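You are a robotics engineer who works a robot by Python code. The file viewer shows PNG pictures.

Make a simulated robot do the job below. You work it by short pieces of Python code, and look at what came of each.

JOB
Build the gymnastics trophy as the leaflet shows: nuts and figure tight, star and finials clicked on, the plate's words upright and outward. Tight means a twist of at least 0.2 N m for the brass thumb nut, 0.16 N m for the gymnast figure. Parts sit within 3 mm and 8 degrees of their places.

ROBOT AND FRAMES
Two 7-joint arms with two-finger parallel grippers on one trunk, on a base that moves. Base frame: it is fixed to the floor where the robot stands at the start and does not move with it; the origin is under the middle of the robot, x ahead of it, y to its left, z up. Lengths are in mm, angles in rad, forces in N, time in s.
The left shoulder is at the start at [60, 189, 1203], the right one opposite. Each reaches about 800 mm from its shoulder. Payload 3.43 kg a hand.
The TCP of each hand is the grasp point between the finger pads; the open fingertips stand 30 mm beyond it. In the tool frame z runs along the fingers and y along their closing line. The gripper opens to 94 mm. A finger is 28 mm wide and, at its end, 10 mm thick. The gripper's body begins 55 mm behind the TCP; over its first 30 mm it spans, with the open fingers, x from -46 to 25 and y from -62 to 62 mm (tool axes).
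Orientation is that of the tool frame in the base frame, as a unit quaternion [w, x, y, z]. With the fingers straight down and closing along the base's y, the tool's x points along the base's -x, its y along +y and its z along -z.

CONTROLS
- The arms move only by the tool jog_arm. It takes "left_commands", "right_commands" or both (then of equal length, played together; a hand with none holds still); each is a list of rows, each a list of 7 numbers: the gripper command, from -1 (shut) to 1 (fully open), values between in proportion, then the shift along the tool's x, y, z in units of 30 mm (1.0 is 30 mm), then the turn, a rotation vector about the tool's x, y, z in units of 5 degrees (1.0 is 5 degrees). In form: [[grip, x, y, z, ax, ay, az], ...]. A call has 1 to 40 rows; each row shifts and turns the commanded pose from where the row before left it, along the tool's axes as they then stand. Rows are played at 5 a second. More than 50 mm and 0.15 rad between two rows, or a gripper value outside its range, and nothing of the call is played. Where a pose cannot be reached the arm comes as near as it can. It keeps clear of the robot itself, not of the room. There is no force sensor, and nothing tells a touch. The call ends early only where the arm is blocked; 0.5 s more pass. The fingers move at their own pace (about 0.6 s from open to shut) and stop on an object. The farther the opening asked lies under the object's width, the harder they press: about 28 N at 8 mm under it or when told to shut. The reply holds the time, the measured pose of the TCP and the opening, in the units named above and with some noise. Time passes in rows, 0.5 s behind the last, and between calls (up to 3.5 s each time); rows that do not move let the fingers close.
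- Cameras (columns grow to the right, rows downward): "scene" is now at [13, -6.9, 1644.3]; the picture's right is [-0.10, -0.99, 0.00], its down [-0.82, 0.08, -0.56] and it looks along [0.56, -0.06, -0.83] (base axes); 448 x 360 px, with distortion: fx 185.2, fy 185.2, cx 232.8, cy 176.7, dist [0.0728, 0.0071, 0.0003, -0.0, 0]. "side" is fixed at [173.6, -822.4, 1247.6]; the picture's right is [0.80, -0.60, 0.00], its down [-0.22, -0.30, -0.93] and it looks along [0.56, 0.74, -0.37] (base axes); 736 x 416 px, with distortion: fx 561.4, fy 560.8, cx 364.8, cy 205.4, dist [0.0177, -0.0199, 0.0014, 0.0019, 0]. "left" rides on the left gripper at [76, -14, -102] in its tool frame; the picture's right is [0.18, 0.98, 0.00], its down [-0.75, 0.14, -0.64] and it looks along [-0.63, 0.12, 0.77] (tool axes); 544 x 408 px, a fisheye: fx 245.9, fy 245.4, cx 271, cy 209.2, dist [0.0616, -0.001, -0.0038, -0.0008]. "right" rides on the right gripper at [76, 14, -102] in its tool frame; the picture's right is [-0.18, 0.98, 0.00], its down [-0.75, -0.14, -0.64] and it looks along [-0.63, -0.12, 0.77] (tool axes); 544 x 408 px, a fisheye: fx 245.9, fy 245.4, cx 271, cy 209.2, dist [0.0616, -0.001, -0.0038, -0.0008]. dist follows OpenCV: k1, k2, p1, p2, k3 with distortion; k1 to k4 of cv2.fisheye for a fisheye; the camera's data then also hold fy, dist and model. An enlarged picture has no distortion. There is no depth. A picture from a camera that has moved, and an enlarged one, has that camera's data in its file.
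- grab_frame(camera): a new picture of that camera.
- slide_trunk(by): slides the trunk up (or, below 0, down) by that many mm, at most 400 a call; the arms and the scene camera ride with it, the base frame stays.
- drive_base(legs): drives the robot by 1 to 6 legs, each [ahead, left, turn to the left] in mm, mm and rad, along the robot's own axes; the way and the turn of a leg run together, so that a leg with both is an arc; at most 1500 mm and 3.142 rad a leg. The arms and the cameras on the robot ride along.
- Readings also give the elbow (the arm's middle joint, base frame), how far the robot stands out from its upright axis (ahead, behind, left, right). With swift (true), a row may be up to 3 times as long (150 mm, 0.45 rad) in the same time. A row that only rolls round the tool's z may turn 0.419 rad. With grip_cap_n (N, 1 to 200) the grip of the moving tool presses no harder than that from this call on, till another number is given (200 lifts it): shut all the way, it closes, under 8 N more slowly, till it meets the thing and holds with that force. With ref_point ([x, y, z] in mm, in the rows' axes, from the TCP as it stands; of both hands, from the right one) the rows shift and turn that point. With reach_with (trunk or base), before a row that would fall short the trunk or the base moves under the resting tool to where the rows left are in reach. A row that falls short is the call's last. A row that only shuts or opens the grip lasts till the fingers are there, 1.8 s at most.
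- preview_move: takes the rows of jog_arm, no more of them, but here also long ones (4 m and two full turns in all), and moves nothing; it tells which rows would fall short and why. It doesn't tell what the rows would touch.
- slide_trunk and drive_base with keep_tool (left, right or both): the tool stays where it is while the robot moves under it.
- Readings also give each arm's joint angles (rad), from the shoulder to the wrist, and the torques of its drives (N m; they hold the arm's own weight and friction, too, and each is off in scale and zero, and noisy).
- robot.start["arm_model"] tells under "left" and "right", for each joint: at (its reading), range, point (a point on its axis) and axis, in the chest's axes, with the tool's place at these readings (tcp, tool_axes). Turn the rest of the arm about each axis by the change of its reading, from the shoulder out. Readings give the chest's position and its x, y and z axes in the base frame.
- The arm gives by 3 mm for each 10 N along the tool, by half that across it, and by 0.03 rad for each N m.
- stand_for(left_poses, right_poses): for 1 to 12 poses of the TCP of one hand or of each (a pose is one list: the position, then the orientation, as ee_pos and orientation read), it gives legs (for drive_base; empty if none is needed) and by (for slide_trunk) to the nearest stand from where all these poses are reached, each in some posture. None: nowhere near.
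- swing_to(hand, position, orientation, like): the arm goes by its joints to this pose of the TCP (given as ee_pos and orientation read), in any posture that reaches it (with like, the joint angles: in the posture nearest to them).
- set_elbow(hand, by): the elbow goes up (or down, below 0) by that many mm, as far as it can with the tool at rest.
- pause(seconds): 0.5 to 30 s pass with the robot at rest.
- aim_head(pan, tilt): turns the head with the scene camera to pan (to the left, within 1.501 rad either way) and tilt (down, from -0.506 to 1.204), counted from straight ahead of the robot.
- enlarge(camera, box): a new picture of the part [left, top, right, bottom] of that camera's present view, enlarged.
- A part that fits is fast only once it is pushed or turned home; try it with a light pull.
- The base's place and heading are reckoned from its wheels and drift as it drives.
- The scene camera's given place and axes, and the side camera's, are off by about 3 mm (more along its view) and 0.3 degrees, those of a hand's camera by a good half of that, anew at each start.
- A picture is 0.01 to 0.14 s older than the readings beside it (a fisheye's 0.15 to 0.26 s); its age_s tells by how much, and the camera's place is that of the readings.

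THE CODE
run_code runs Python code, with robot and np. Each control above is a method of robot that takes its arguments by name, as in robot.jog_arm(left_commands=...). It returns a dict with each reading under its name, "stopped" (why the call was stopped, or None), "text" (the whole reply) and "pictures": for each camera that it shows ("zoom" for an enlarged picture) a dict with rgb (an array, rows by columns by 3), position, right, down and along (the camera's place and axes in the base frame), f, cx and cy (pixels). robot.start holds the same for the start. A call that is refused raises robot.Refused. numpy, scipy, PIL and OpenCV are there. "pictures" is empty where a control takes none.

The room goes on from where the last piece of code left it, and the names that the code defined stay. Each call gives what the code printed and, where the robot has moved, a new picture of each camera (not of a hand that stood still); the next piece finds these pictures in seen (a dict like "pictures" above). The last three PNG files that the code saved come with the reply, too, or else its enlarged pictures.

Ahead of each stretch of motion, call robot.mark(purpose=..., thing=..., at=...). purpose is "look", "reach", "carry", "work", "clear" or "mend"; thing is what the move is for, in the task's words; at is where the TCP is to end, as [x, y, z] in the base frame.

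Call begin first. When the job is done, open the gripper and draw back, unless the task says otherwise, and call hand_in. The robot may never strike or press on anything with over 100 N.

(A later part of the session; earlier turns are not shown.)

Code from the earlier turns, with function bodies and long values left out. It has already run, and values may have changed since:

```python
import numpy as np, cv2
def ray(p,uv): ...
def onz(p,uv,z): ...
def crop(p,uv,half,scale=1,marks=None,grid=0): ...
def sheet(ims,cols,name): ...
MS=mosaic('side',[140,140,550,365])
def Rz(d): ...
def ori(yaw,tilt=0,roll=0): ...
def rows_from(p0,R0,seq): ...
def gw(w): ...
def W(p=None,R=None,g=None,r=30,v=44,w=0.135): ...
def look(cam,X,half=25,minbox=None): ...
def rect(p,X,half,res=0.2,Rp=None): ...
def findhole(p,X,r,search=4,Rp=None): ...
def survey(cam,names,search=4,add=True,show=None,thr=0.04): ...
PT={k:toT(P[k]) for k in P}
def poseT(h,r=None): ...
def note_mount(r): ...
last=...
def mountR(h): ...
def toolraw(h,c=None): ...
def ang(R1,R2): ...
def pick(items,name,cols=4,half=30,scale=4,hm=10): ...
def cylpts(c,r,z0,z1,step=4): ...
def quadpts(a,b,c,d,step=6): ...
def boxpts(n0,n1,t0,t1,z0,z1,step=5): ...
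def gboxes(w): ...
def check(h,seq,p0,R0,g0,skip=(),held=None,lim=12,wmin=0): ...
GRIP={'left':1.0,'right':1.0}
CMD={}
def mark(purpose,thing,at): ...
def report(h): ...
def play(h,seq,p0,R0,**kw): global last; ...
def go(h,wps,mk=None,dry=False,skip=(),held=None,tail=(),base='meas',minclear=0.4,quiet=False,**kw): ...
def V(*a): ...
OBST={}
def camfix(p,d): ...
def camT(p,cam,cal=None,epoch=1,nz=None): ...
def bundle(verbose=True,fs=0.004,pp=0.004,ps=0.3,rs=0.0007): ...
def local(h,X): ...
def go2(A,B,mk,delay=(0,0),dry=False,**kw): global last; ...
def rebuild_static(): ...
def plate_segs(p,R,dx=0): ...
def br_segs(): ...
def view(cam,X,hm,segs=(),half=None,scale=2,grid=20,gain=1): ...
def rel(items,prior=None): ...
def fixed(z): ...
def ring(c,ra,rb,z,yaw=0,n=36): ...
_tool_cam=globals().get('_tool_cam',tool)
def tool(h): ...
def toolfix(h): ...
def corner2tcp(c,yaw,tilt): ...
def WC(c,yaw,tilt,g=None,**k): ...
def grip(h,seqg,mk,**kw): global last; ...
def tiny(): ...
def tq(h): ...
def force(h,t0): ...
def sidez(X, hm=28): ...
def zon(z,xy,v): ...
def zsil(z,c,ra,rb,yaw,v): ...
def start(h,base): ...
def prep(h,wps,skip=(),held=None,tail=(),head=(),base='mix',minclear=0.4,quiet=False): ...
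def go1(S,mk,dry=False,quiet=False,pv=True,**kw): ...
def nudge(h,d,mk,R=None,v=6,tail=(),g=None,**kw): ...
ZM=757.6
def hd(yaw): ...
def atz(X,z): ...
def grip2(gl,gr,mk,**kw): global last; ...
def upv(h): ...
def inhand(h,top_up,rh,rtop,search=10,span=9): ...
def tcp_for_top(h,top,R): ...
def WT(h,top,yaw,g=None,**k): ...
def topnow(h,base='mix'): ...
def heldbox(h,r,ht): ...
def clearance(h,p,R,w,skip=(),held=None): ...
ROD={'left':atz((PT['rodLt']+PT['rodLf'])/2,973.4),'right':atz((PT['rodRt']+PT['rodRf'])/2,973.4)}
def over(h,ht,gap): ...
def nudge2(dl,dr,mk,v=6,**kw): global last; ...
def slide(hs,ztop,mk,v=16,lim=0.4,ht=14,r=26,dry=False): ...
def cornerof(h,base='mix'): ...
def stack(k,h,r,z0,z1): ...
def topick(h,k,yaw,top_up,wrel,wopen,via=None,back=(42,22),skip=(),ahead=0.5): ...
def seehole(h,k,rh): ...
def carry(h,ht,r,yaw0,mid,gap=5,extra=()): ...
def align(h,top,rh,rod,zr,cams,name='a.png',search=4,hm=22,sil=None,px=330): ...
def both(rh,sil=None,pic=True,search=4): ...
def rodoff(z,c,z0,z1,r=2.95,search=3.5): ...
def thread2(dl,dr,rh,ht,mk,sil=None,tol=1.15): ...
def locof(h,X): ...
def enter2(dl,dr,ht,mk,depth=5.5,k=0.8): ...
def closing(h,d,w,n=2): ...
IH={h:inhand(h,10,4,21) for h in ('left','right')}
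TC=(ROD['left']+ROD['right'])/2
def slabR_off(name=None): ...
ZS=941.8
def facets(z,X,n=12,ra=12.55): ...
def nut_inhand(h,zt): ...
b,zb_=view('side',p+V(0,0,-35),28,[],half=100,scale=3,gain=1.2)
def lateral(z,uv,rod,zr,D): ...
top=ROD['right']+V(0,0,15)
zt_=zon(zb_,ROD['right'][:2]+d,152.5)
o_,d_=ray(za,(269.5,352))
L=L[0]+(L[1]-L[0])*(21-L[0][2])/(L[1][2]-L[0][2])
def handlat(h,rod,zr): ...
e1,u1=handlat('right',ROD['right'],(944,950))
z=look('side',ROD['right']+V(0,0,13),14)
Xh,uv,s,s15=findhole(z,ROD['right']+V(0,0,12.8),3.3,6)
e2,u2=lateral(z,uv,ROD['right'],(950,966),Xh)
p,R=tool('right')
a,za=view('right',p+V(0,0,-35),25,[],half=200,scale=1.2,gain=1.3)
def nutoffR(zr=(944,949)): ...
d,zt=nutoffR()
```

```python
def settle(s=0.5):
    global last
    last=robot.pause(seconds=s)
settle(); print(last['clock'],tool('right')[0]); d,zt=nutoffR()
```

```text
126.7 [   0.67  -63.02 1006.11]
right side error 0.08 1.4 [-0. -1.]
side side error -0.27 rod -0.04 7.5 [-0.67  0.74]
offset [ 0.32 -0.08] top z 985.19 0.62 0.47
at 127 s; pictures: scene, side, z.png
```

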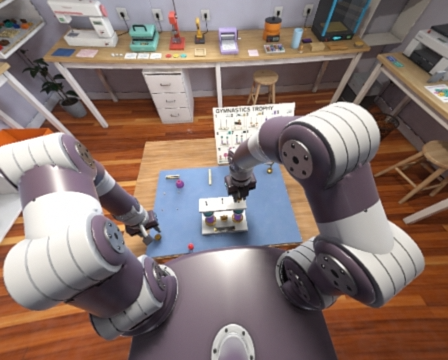

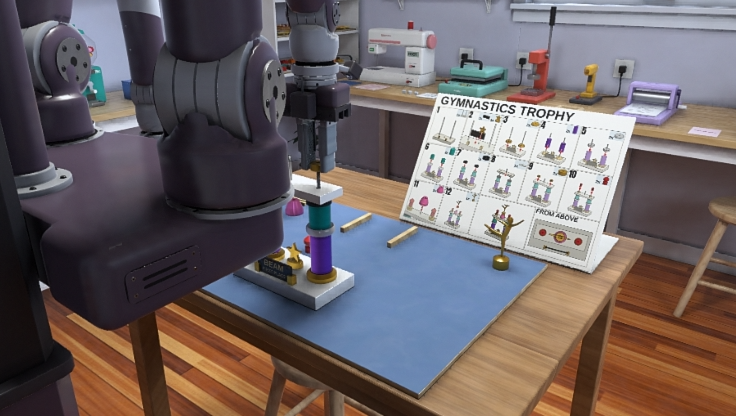

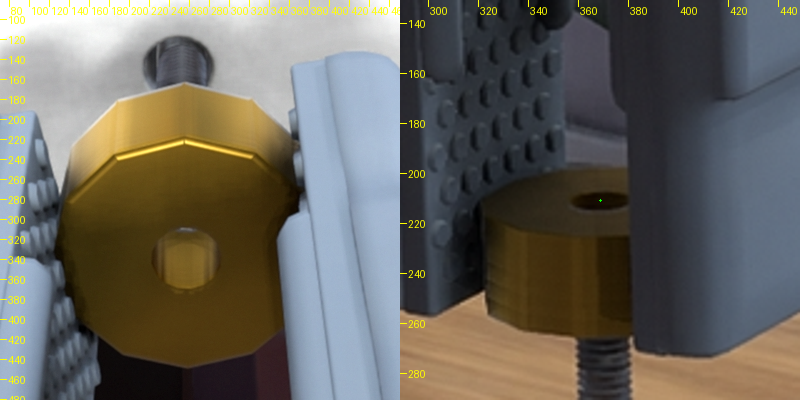

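```python
def sidetop(c,zg,rh=3.3):
    z=look('side',atz(c,zg),14); Xh,uv,s,s15=findhole(z,atz(c,zg),rh,9); return round(zon(z,c,uv[1]),2),round(s,2)
T0=tq('right'); print(T0)
nudge('right',(-0.2,0,-3.5),('work','brass thumb nut'),v=2,tail=[-1]); print(force('right',T0),sidetop(ROD['right'],982.5),tq('right'))
view('side',atz(ROD['right'],975),25,[],half=90,scale=3,gain=1.3)[0].save('z.png')
```

```text
[ 0.02 -8.22 -9.42 -3.14 -0.08  0.04  0.2 ]
right moved [-0.51 -0.17 -3.37] asked [-0.2  0.  -3.5] w 23.4 
[-1.5  -1.92  0.84] (982.04, 0.68) [ 0.36 -8.38 -8.82 -2.34 -0.2   0.24  0.24]
at 127 s; pictures: scene, right, side, z.png
```

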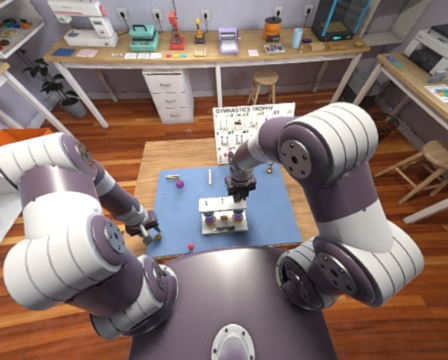

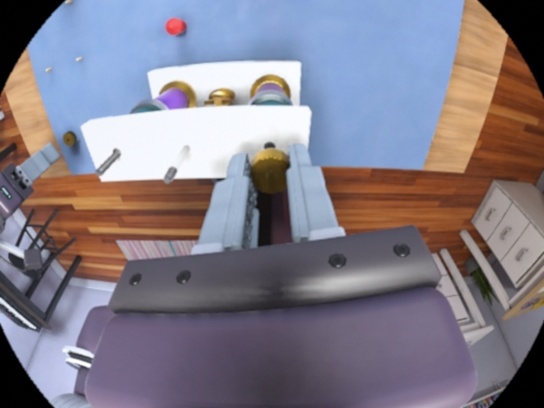

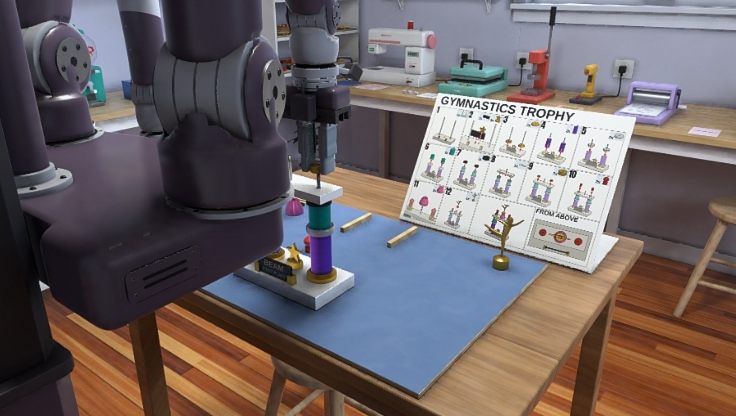

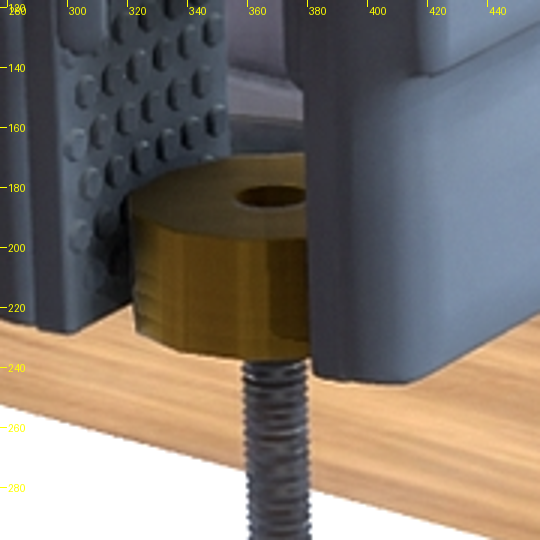

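```python
T0=tq('right'); zt=982.04
for i in range(10):
    nudge('right',(0,0,-3),('work','brass thumb nut'),v=3,tail=[-1]); z2,s=sidetop(ROD['right'],zt-2); F_=force('right',T0); print(F_,z2,s)
    if F_[2]<-3.5 or zt-z2<1.5: zt=z2; break
    zt=z2
view('side',atz(ROD['right'],zt-7),25,[],half=90,scale=3,gain=1.3)[0].save('z.png')
```

```text
right moved [-0.72  0.3  -2.84] asked [ 0.  0. -3.] w 23.4 
[ 1.4   1.21 -1.63] 978.82 0.62
right moved [ 1.15 -0.37 -3.19] asked [ 0.  0. -3.] w 23.4 
[0.35 0.87 0.18] 975.68 0.5
right moved [ 0.12  0.29 -2.87] asked [ 0.  0. -3.] w 23.4 
[ 0.6   0.77 -0.72] 973.28 0.17
right moved [-0.86  0.15 -3.79] asked [ 0.  0. -3.] w 23.4 
[0.99 0.91 0.09] 973.66 0.18
at 130 s; pictures: scene, right, side, z.png
```

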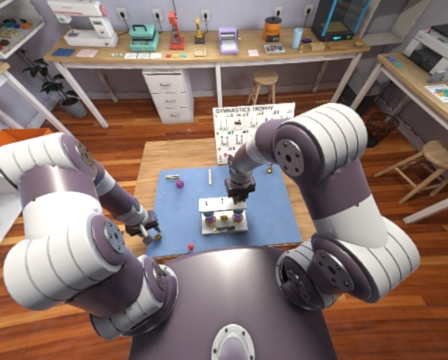

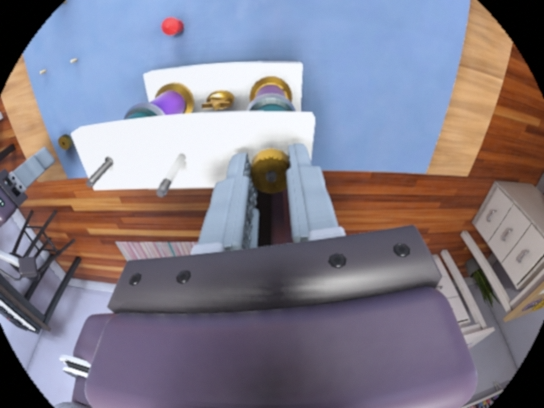

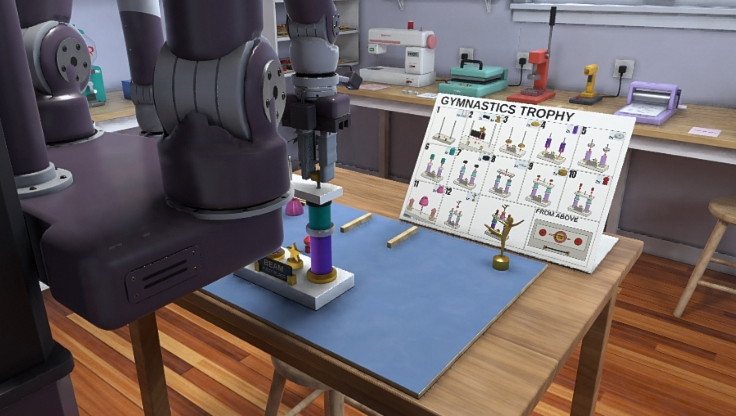

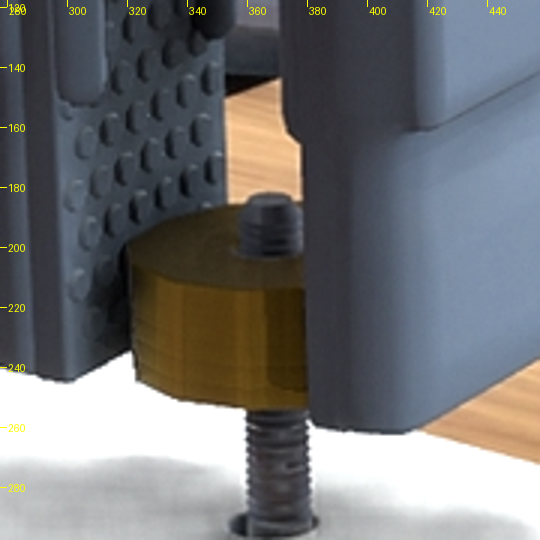

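```python
for i in range(4):
    z0=tool('right')[0][2]; nudge('right',(0,0,-4.5),('work','brass thumb nut'),v=4); F_=force('right',T0); print(F_,tool('right')[0][2]-21-11-ZS)
    if F_[2]<-3.0: break
view('side',atz(ROD['right'],955),25,[],half=90,scale=3,gain=1.3)[0].save('z.png'); print(tq('right'))
```

```text
right moved [ 0.82 -0.07 -4.1 ] asked [ 0.   0.  -4.5] w 23.4 
[-0.11  0.77  1.24] 12.149152478126325
right moved [-0.43  0.76 -5.46] asked [ 0.   0.  -4.5] w 23.4 
[ 0.76  1.78 -0.66] 6.693060397510067
right moved [-0.06  0.01 -0.04] asked [ 0.   0.  -4.5] w 23.3 
[  1.36   2.83 -12.03] 6.657268086215254
[-0.3  -4.99 -6.24 -1.33 -0.16 -0.17  0.22]
at 132 s; pictures: scene, right, side, z.png
```

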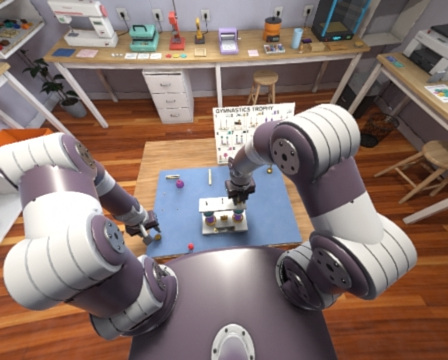

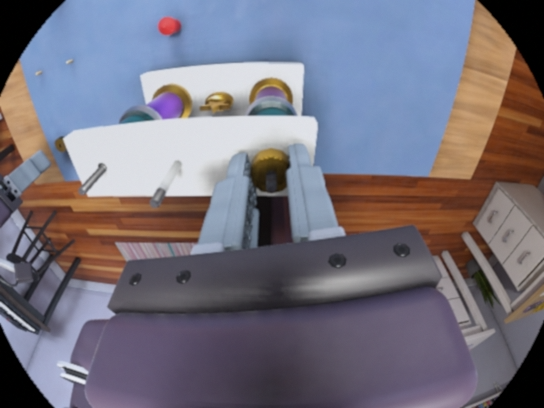

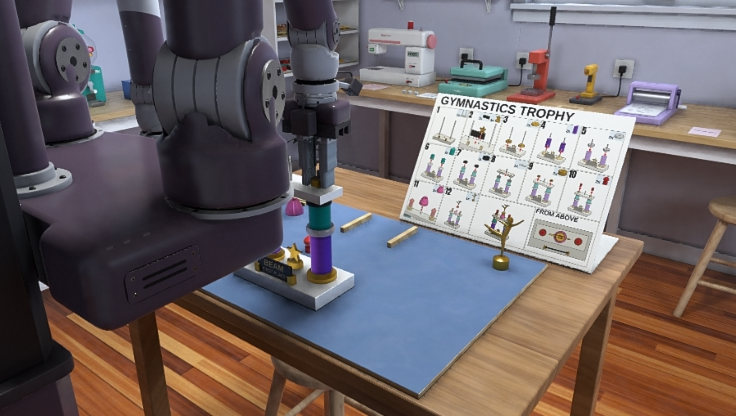

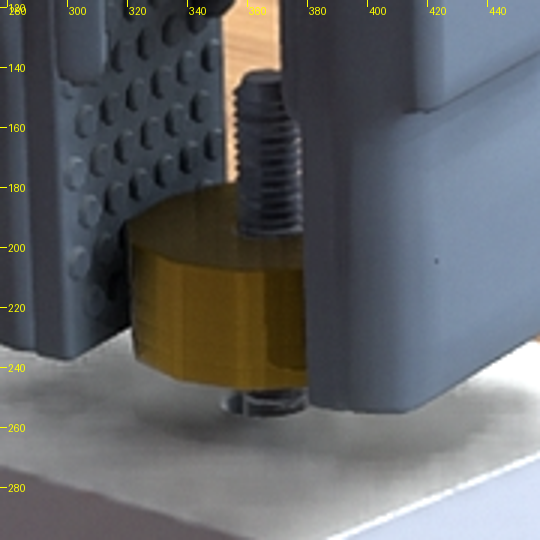

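```python
lib16=r'''
def seq_roll(p,R,deg,g,step=23.6):
    n=max(1,int(np.ceil(abs(deg)/step))); return [(p,R@Rz(deg*(i+1)/n),g) for i in range(n)]
def playc(h,seq,mk,**kw):
    p,R=CMD[h]; mark(mk[0],mk[1],seq[-1][0]); rows=rows_from(p,R,seq)
    rows=[[r_[0]]+[0.0 if abs(v)<1e-7 else v for v in r_[1:]] for r_ in rows]
    global last
    last=robot.jog_arm(**{h+'_commands':rows},**kw); GRIP[h]=seq[-1][2]; CMD[h]=seq[-1][:2]
    if last['stopped']: print(last['text'])
def yawof(R): return np.degrees(np.arctan2(-R[1,0],-R[0,0]))
def status(h):
    p,R=tool(h); print(f"{h} z {p[2]:.1f} xy {p[:2]} yaw {yawof(R):.1f} (cmd {yawof(CMD[h][1]):.1f}) w {last[h+'_width']} q7 {last[h+'_joint angles'][6]} tq {tq(h)} t {last['clock']}")
'''
open('lib16.py','w').write(lib16); exec(lib16)
NREF=atz(ROD['right'],953); v0=view('side',NREF,25,[],half=70,scale=4,gain=1.3,grid=10)[0]
p,R=CMD['right']; p=p+V(0,0,2.3)
playc('right',[(p,R,gw(20.5))]+seq_roll(p,R,150,gw(20.5)),('work','brass thumb nut')); status('right'); print(force('right',T0))
v1=view('side',NREF,25,[],half=70,scale=4,gain=1.3,grid=10)[0]; sheet([v0,v1],2,'z.png')
```

```text
right z 980.0 xy [  1.89 -61.95] yaw 40.2 (cmd 40.0) w 23.4 q7 -0.271 tq [ 0.73 -7.93 -7.95 -0.99 -0.13  0.64  0.22] t 134.4
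[-2.18 -2.14  0.07]
at 134 s; pictures: scene, right, side, z.png
```

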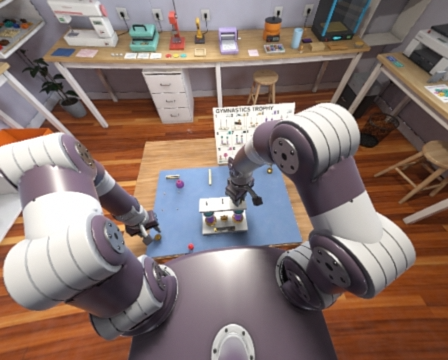

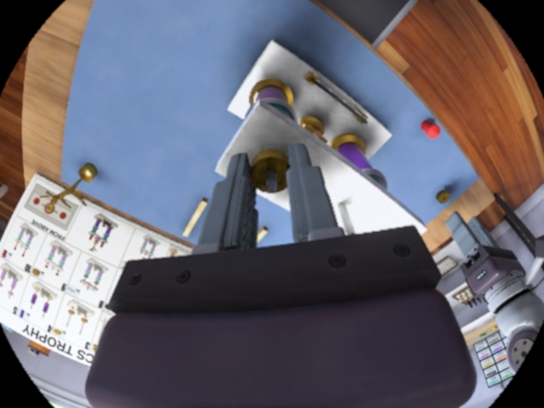

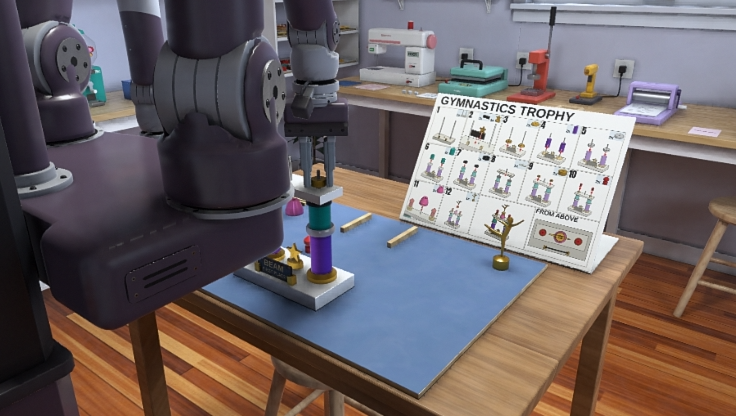

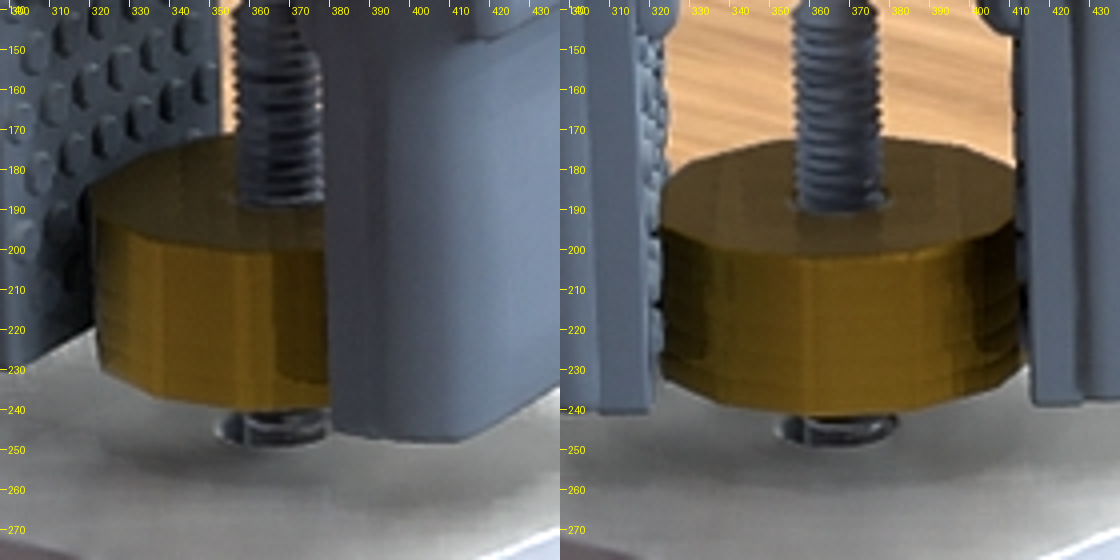

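```python
GN=gw(20.5); GO=gw(34)
def regrip_seq(p,R,back,dz):
    s=[(p,R,GN),(p,R,GO)]+seq_roll(p,R,-back,GO); R2=s[-1][1]; p2=p+V(0,0,dz); return s+[(p2,R2,GO),(p2,R2,GN)]
def stroke(h,deg,mk,back=330,dz=-0.92):
    p,R=CMD[h]; s=regrip_seq(p,R,back,dz) if back else []
    if s: p,R=s[-1][:2]
    playc(h,s+seq_roll(p,R,deg,GN),mk); status(h)
MK=('work','brass thumb nut')
stroke('right',180,MK,back=0); ims=[view('side',NREF,25,[],half=70,scale=3,gain=1.3,grid=10)[0]]
for i in range(3):
    stroke('right',330,MK); ims.append(view('side',NREF,25,[],half=70,scale=3,gain=1.3,grid=10)[0])
    if abs(tq('right')[6]-0.21)>0.15: break
sheet(ims,4,'z.png')
```

```text
right z 979.2 xy [  0.11 -63.66] yaw -140.2 (cmd -140.0) w 23.4 q7 2.887 tq [-1.05 -8.59 -8.86 -1.61  0.17  0.44  0.24] t 136.4
right z 977.3 xy [  0.87 -62.19] yaw -140.2 (cmd -140.0) w 23.4 q7 2.885 tq [-0.5  -8.86 -8.44 -1.32  0.04  0.78  0.21] t 143.9
right z 976.3 xy [  1.77 -62.1 ] yaw -140.1 (cmd -140.0) w 23.5 q7 2.866 tq [ 0.74 -9.43 -8.22 -1.1  -0.1   0.73  0.19] t 151.3
right z 975.3 xy [  1.62 -61.86] yaw -140.1 (cmd -140.0) w 23.4 q7 2.868 tq [-0.27 -8.94 -8.26 -1.28  0.    0.69  0.21] t 158.9
at 159 s; pictures: scene, right, side, z.png
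```

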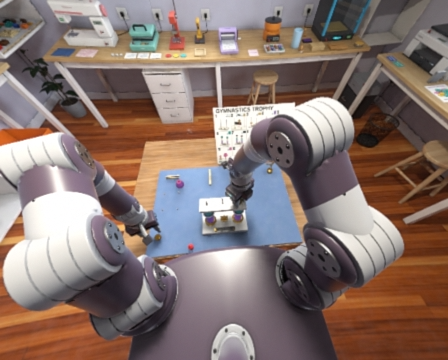

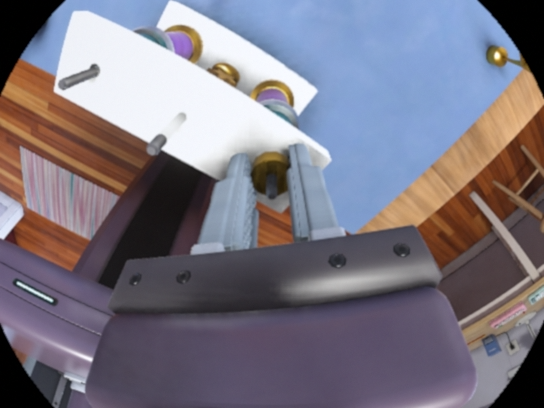

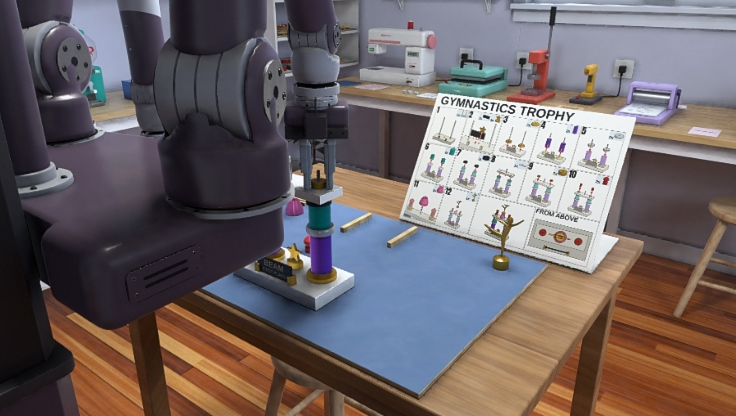

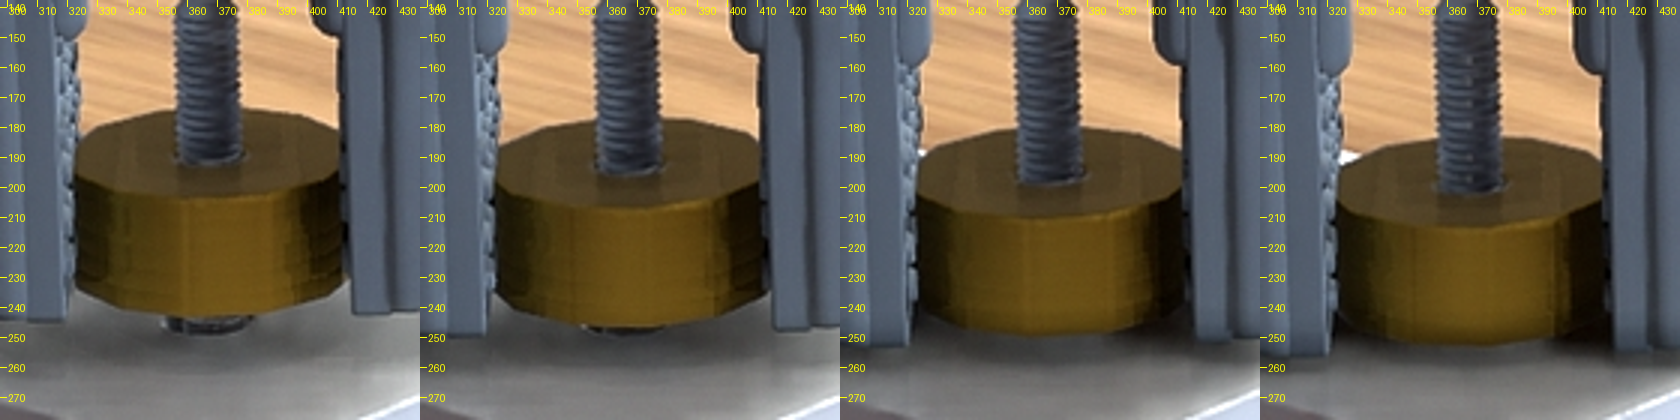

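```python
stroke('right',330,MK,dz=-0.4); ims=[view('side',NREF,25,[],half=70,scale=3,gain=1.3,grid=10)[0]]
def t7(h,n=1): return tq(h)[6]
if abs(t7('right')-0.21)<0.12:
    stroke('right',180,MK,dz=-0.4); done=180
    while abs(t7('right')-0.21)<0.1 and done<330:
        stroke('right',30,MK,back=0); done+=30
    print(done)
ims.append(view('side',NREF,25,[],half=70,scale=3,gain=1.3,grid=10)[0]); sheet(ims,2,'z.png')
```

```text
right z 975.7 xy [  0.47 -62.56] yaw -140.1 (cmd -140.0) w 23.5 q7 2.871 tq [-0.56 -9.71 -9.15 -2.32 -0.11  0.01  0.23] t 166.4
right z 974.8 xy [ -0.05 -62.58] yaw 9.9 (cmd 10.0) w 23.5 q7 0.262 tq [ 0.21 -9.16 -9.18 -2.53 -0.14  0.31  0.19] t 172.6
right z 975.5 xy [ -0.21 -61.95] yaw -19.9 (cmd -20.0) w 23.4 q7 0.785 tq [ 0.08 -9.12 -9.16 -2.45 -0.1   0.16  0.23] t 173.3
right z 975.3 xy [  0.84 -62.7 ] yaw -49.9 (cmd -50.0) w 23.5 q7 1.299 tq [ 0.71 -9.19 -9.06 -2.43 -0.04  0.25  0.24] t 174.1
right z 975.1 xy [  0.38 -62.03] yaw -80.0 (cmd -80.0) w 23.4 q7 1.824 tq [ 0.14 -9.17 -9.11 -2.41 -0.08  0.15  0.12] t 174.9
right z 974.9 xy [  0.5  -62.23] yaw -110.0 (cmd -110.0) w 23.4 q7 2.347 tq [ 0.23 -9.07 -9.29 -2.53 -0.04  0.21  0.15] t 175.7
right z 974.7 xy [  0.65 -61.62] yaw -139.9 (cmd -140.0) w 23.4 q7 2.868 tq [ 0.34 -8.89 -9.31 -2.67 -0.07  0.22  0.3 ] t 176.5
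330
at 177 s; pictures: scene, side, z.png
```

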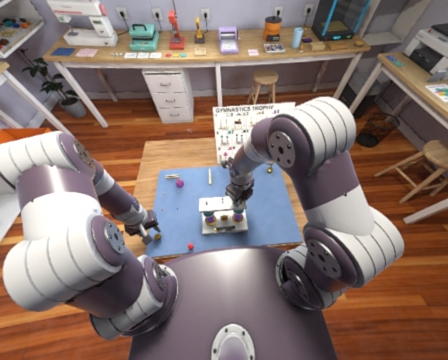

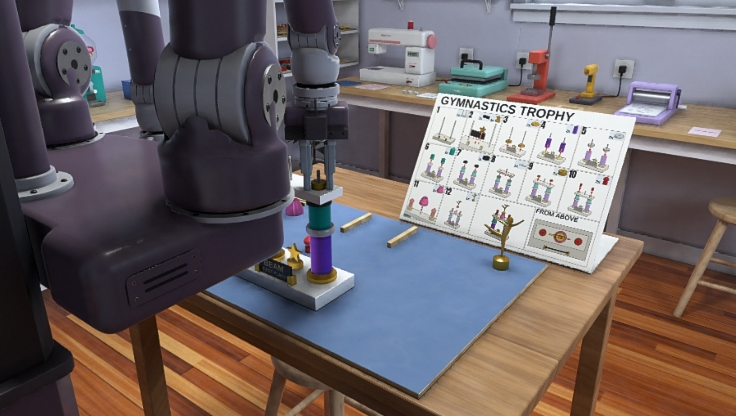

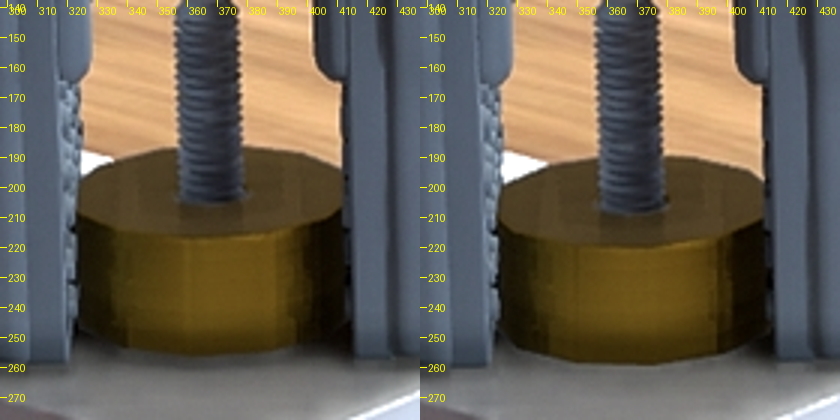

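```python
def t7(h,n=1):
    v=[tq(h)[6]]
    for i in range(n-1): settle(); v.append(tq(h)[6])
    return float(np.mean(v))
stroke('right',15,MK,back=180,dz=0); done=15; a=t7('right',2); print(a)
while a-0.21<0.27 and done<165:
    stp=15 if a-0.21<0.12 else 6
    stroke('right',stp,MK,back=0); done+=stp; a=t7('right',2 if tq('right')[6]>0.3 else 1); print(done,a)
p,R=tool('right')
sheet([view('side',NREF,25,[],half=70,scale=3,gain=1.3,grid=10)[0],view('right',p+V(0,0,-25),25,[],half=210,scale=1,gain=1.3,grid=0)[0]],2,'z.png')
```

```text
right z 975.1 xy [ -0.28 -63.38] yaw 25.3 (cmd 25.0) w 23.5 q7 -0.017 tq [ 0.24 -9.4  -9.12 -2.45  0.04  0.11  0.4 ] t 180.3
0.335
right z 975.3 xy [ -0.86 -62.38] yaw 19.3 (cmd 19.0) w 23.8 q7 0.091 tq [ 0.37 -8.74 -9.47 -2.82  0.09  0.11  0.4 ] t 181.3
21 0.395
right z 975.0 xy [ -0.09 -62.47] yaw 13.2 (cmd 13.0) w 25.0 q7 0.201 tq [ 0.43 -9.51 -8.89 -2.2   0.04  0.06  0.42] t 182.3
27 0.325
right z 974.7 xy [ -0.9  -63.13] yaw -1.8 (cmd -2.0) w 25.3 q7 0.466 tq [-0.59 -8.84 -9.52 -2.88  0.07  0.07  0.32] t 183.3
42 0.24
right z 975.3 xy [ -0.43 -62.75] yaw -17.1 (cmd -17.0) w 24.1 q7 0.726 tq [ 0.37 -9.   -9.67 -2.79 -0.13  0.16  0.09] t 184.7
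57 0.09
right z 975.5 xy [ -0.64 -63.03] yaw -31.6 (cmd -32.0) w 24.4 q7 0.979 tq [ 0.42 -9.14 -9.1  -2.39  0.05  0.18  0.37] t 185.2
72 0.38
right z 975.4 xy [ -0.17 -62.79] yaw -37.7 (cmd -38.0) w 25.1 q7 1.084 tq [ 0.46 -8.19 -8.51 -2.07  0.03  0.23  0.37] t 186.3
78 0.35
right z 975.5 xy [ -0.79 -62.69] yaw -43.9 (cmd -44.0) w 25.2 q7 1.192 tq [ 0.4  -8.68 -8.96 -2.3   0.05  0.29  0.33] t 187.3
84 0.32
right z 975.6 xy [ -0.17 -62.58] yaw -59.0 (cmd -59.0) w 24.8 q7 1.463 tq [-0.05 -8.14 -8.28 -2.07 -0.16  0.19  0.21] t 188.3
99 0.21
right z 975.4 xy [ -0.23 -62.52] yaw -73.5 (cmd -74.0) w 24.0 q7 1.716 tq [ 0.15 -9.32 -9.07 -2.05  0.08  0.2   0.38] t 188.9
114 0.39
right z 975.2 xy [  0.79 -61.86] yaw -79.7 (cmd -80.0) w 24.4 q7 1.822 tq [ 0.36 -8.83 -9.07 -2.33  0.07  0.17  0.38] t 189.9
120 0.33999999999999997
right z 976.3 xy [  0.53 -61.9 ] yaw -85.9 (cmd -86.0) w 25.1 q7 1.936 tq [ 0.55 -9.24 -9.33 -2.54  0.1   0.11  0.39] t 190.9
126 0.375
right z 975.4 xy [  0.28 -61.66] yaw -91.8 (cmd -92.0) w 25.0 q7 2.025 tq [ 0.3  -9.19 -9.24 -2.4  -0.06  0.19  0.3 ] t 191.9
132 0.3
right z 975.8 xy [  0.08 -62.06] yaw -106.8 (cmd -107.0) w 24.6 q7 2.288 tq [-0.89 -8.77 -9.49 -2.87  0.02  0.08  0.18] t 192.5
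147 0.18
right z 976.0 xy [  0.81 -61.55] yaw -121.8 (cmd -122.0) w 24.2 q7 2.566 tq [-0.21 -8.21 -8.5  -2.08  0.05  0.18  0.42] t 193.1
162 0.33499999999999996
right z 975.9 xy [  0.97 -62.34] yaw -128.0 (cmd -128.0) w 24.9 q7 2.658 tq [ 0.09 -8.88 -9.37 -2.48 -0.13  0.21  0.33] t 194.4
168 0.30500000000000005
at 195 s; pictures: scene, right, side, z.png
```

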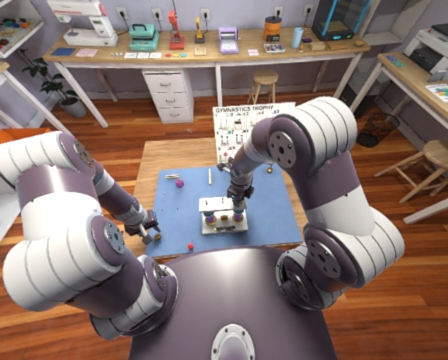

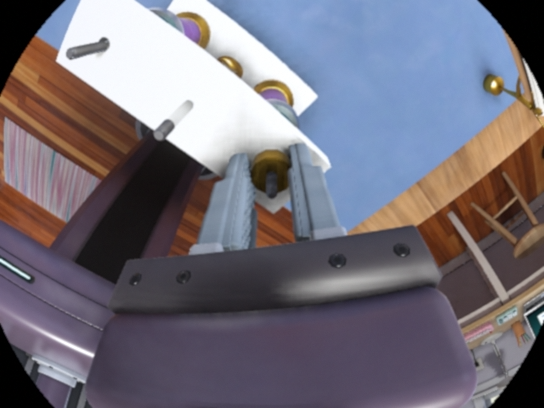

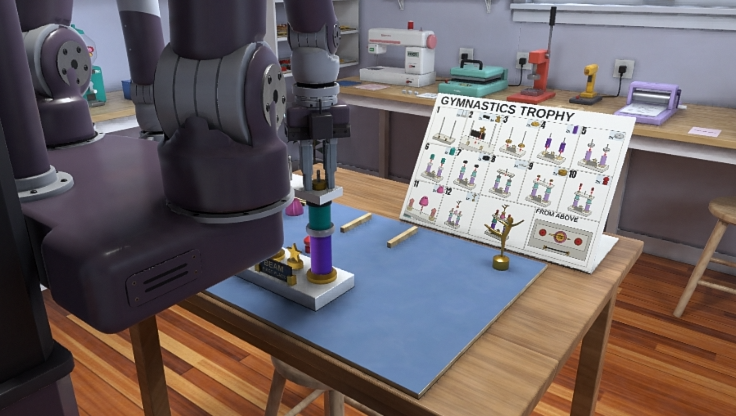

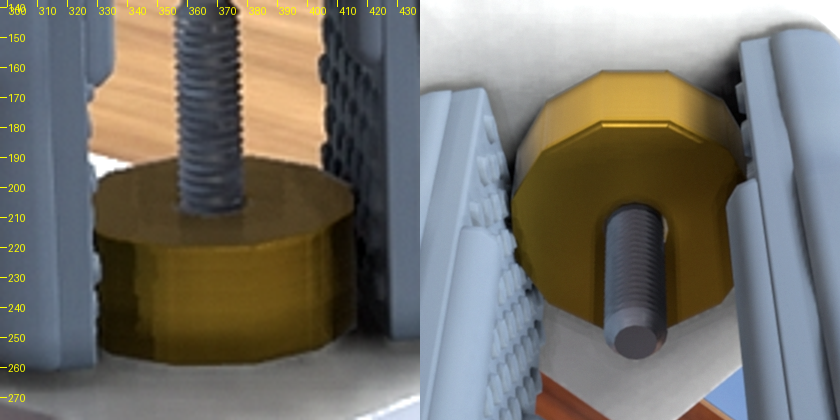

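```python
p,R=CMD['right']; s=[(p,R,GO)]+seq_roll(p,R,-60,GO); R2=s[-1][1]
playc('right',s+[(p,R2,GO),(p,R2,-1)]+seq_roll(p,R2,8,-1),MK); status('right'); a=t7('right',2); print(a); done=8
while a-0.21<0.30 and done<26:
    p,R=CMD['right']; playc('right',seq_roll(p,R,5,-1),MK); status('right'); done+=5; a=t7('right',2); print(done,a)
p,R=tool('right')
sheet([view('side',NREF,25,[],half=70,scale=3,gain=1.3,grid=10)[0],view('right',p+V(0,0,-25),25,[],half=210,scale=1,gain=1.3,grid=0)[0]],2,'z.png')
```

```text
right z 975.0 xy [  0.59 -61.92] yaw -75.3 (cmd -76.0) w 23.0 q7 1.733 tq [ 0.56 -8.94 -9.23 -2.52  0.22  0.16  0.45] t 197.3
0.41000000000000003
right z 974.9 xy [  0.56 -62.  ] yaw -80.5 (cmd -81.0) w 23.2 q7 1.822 tq [ 0.45 -9.04 -9.15 -2.44  0.21  0.13  0.59] t 198.4
13 0.585
at 199 s; pictures: scene, right, side, z.png
```

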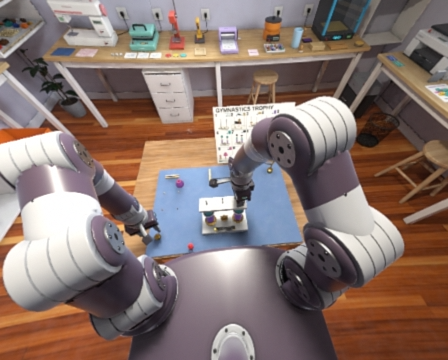

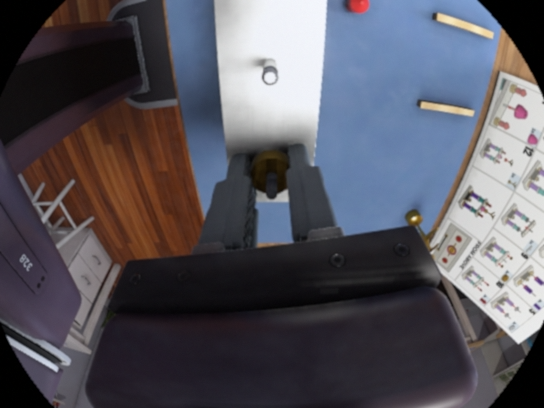

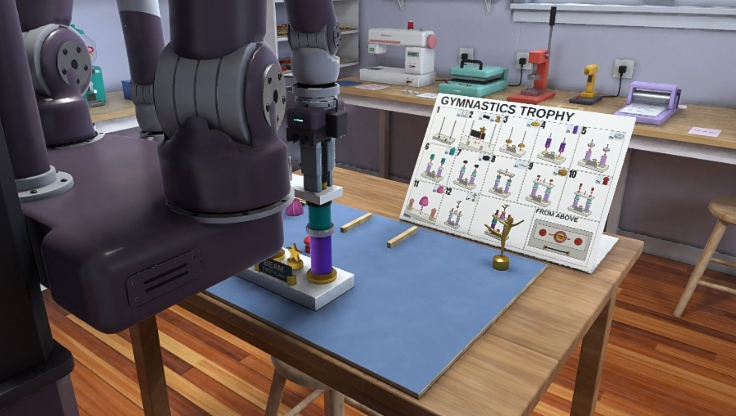

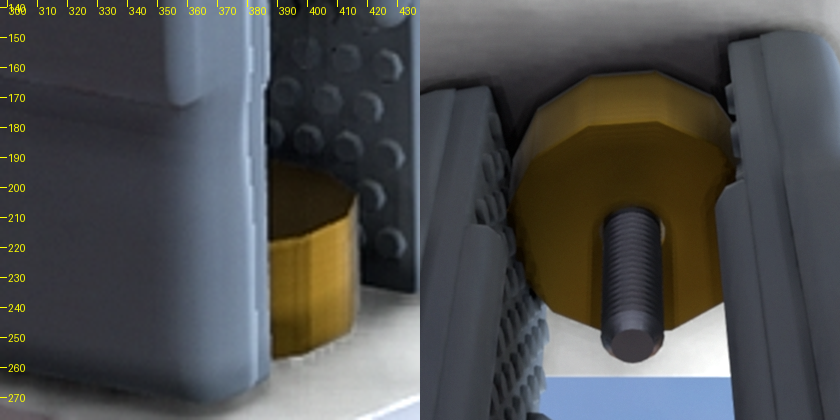

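```python
OBST['nutR']=cylpts(ROD['right'],13,ZS,ZS+11)
z=look('left',PT['nut1'],20); Xh,uv,s,s15=findhole(z,PT['nut1'],3.15,4); pc=_tool_cam('left')[0]; d=Xh-pc; print(d,s,s15)
p,R=CMD['right']
A=prep('right',[W(p+V(0,0,50),r=20,v=30),W(V(110,-190,1000),ori(-10),gw(40))],head=[gw(40)],base='cmd',skip=('nutR','slab'))
p,R=start('left','mix')
B=prep('left',[W(V(p[0]+d[0],p[1]+d[1],ZM+45),ori(66),gw(38),r=4,v=25),W(V(p[0]+d[0],p[1]+d[1],ZM+32.3),v=9)],tail=[gw(30),-1,-1])
go2(B,A,('reach','brass thumb nut'))
p,R=_tool_cam('left'); a,za=view('left',p+R@V(0,0,21),20,[[(p+R@V(q[0],q[1],21),p+R@V(r_[0],r_[1],21)) for q,r_ in ring((0,0),3.3,3.3,0)]],half=160,scale=2,gain=1.3); a.save('z.png')
```

```text
[  1.04  -0.28 -91.3 ] 0.5653821326470901 0.0906079081901077
right 15 rows; near: {}
left 13 rows; near: {'nut1': (5.3, 'finger', 8), 'mat': (2.3, 'finger', 9)}
15 rows, hands apart 275 every row is in reach
left at [-43.81 293.47 789.43] w 24.7 err [-1.94 -0.41 -0.47] ang [ 0.13 -0.03 -0.03] q [ 0.42  0.39  1.16  1.6   0.11 -0.01  0.62] chest 1148.6 t 203.2 
right at [ 109.57 -189.12  999.14] w 40.4 err [-0.43  0.88 -0.86] ang [ 0.25  0.02 -0.2 ] q [0.01 0.3  0.46 1.67 0.01 0.7  0.17] chest 1148.6 t 203.2
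at 203 s; pictures: scene, right, left, side, z.png
```

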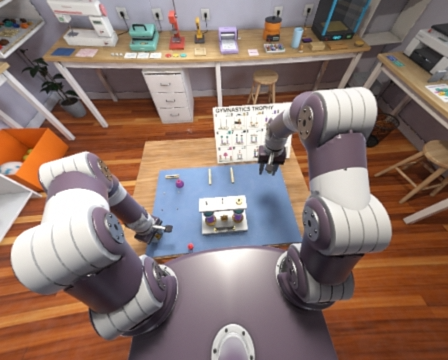

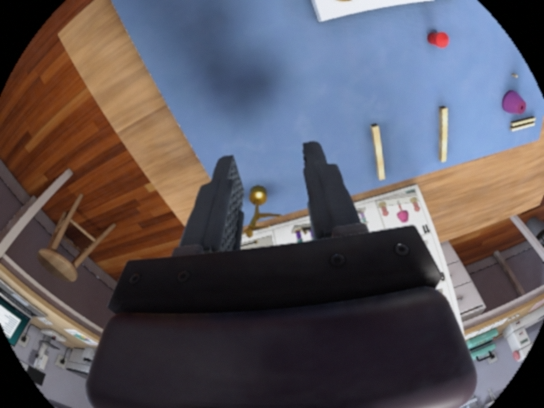

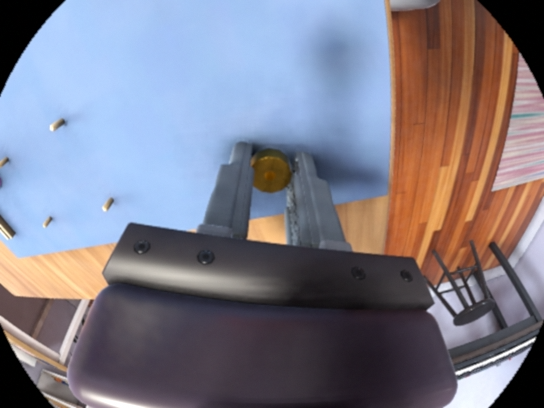

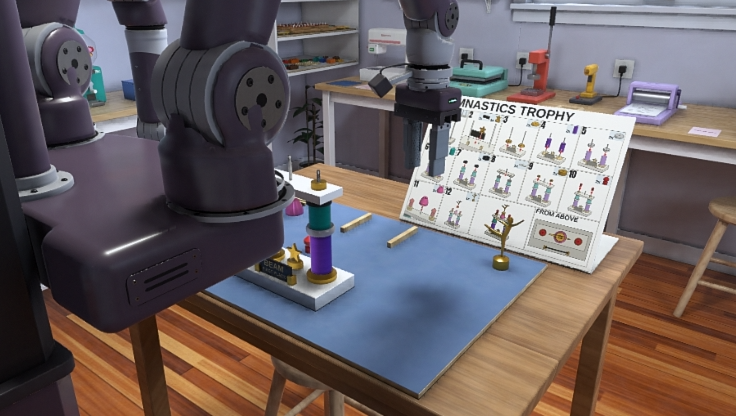

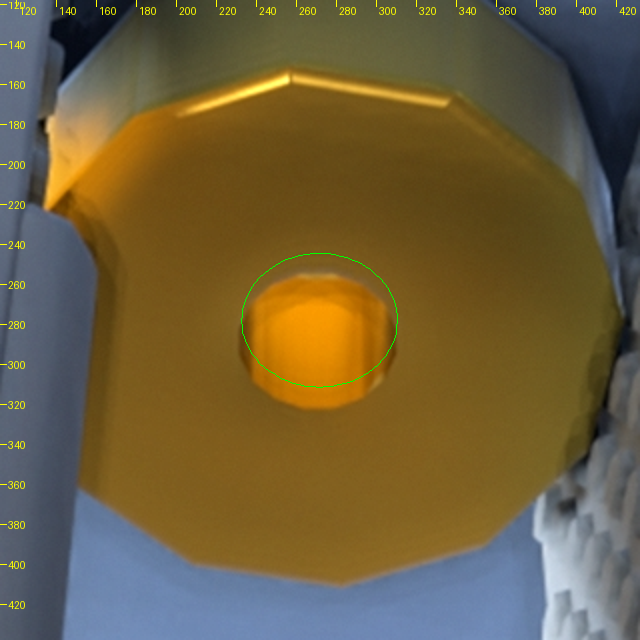

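```python
def toolpt(h,z,uv,zt):
    p,R=_tool_cam(h); o_,d_=ray(z,uv); a_=R.T@(o_-p); b_=R.T@d_; return a_+b_*(zt-a_[2])/b_[2]
IH['left']=toolpt('left',za,(270,288.5),20.7); print(IH['left']); del OBST['nut1']
p=CMD['left'][0]
A=prep('left',[W(p+V(0,0,40),r=25,v=25),W(V(-5,190,1040),ori(115),r=60),WT('left',over('left',11,22),135,r=12),WT('left',over('left',11,5),135,v=10)],held=heldbox('left',13,11),tail=[-1,-1])
go1(A,('carry','brass thumb nut'))
p,R=tool('left')
a,za=view('left',p+V(0,0,-40),25,[],half=190,scale=2,gain=1.3)
c_,zc_=view('scene',p+V(0,0,-35),28,[],half=55,scale=6,gain=1.2,grid=10)
sheet([a,c_],2,'z.png')
```

```text
[-0.82  0.02 20.7 ]
left 18 rows; near: {'rodL': (3.9, 'held', 15), 'mat': (10.3, 'finger', 0)}
left at [   1.52   61.62 1009.07] w 24.7 err [-0.05 -0.31 -1.03] ang [ 0.15 -0.29 -0.2 ] q [-0.44 -0.1   0.8   1.8  -0.01  0.64  2.79] chest 1152.3 t 207.7
at 208 s; pictures: scene, left, side, z.png
```

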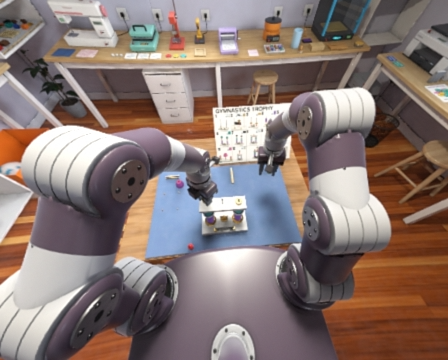

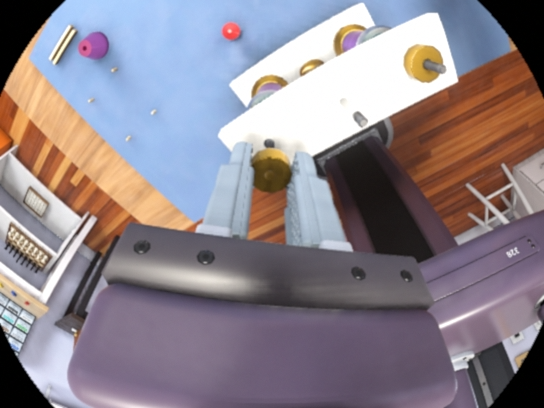

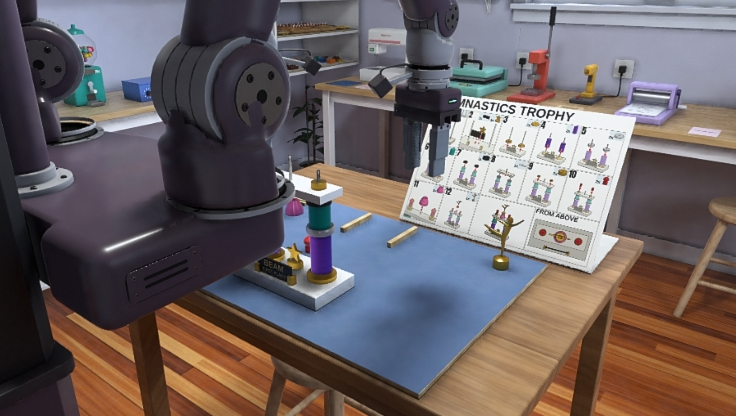

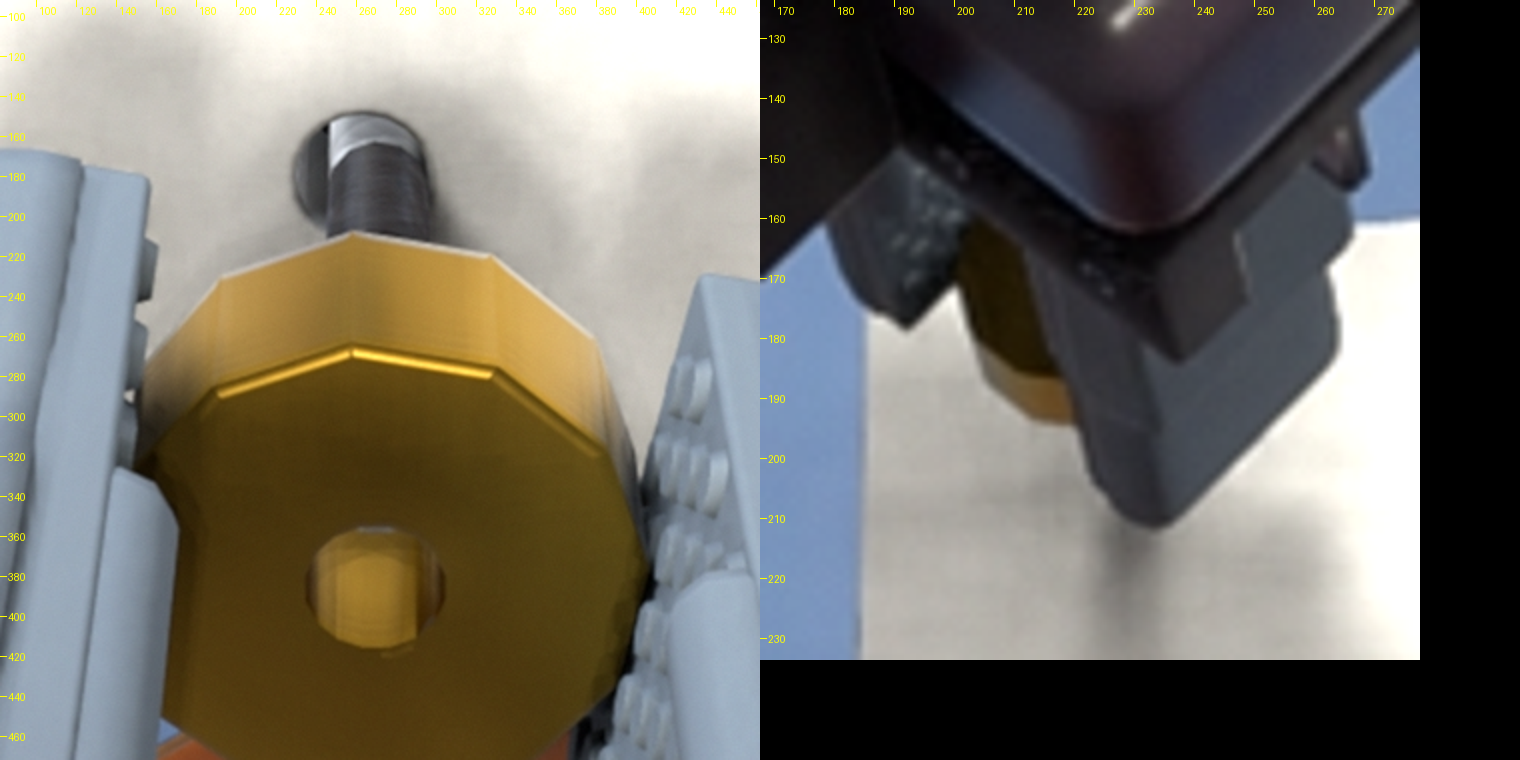

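```python
MS_T=camT(MS,'side',epoch=0)
u_=(ROD['right']-MS_T['position'])*V(1,1,0); u_/=np.linalg.norm(u_)
print('thread start z (right rod)',zon(MS_T,(ROD['right']-3*u_)[:2],290.5),'tip',zon(MS_T,ROD['right'],180.5))
u_=(ROD['left']-MS_T['position'])*V(1,1,0); u_/=np.linalg.norm(u_)
print('thread start z (left rod)',zon(MS_T,(ROD['left']-3*u_)[:2],201),'tip',zon(MS_T,ROD['left'],97.5))
PK=pick([('left',ROD['right']),('left',atz(TC,ZS+44)),('side',atz(TC,ZS+44)),('scene',atz(TC,ZS+44)),('scene',ROD['right'])],'z.png',cols=5,half=40,scale=4)
```

```text
thread start z (right rod) 943.1582109548405 tip 972.867765546992
thread start z (left rod) 943.2076434816139 tip 973.1542613628725
at 208 s; pictures: z.png
```

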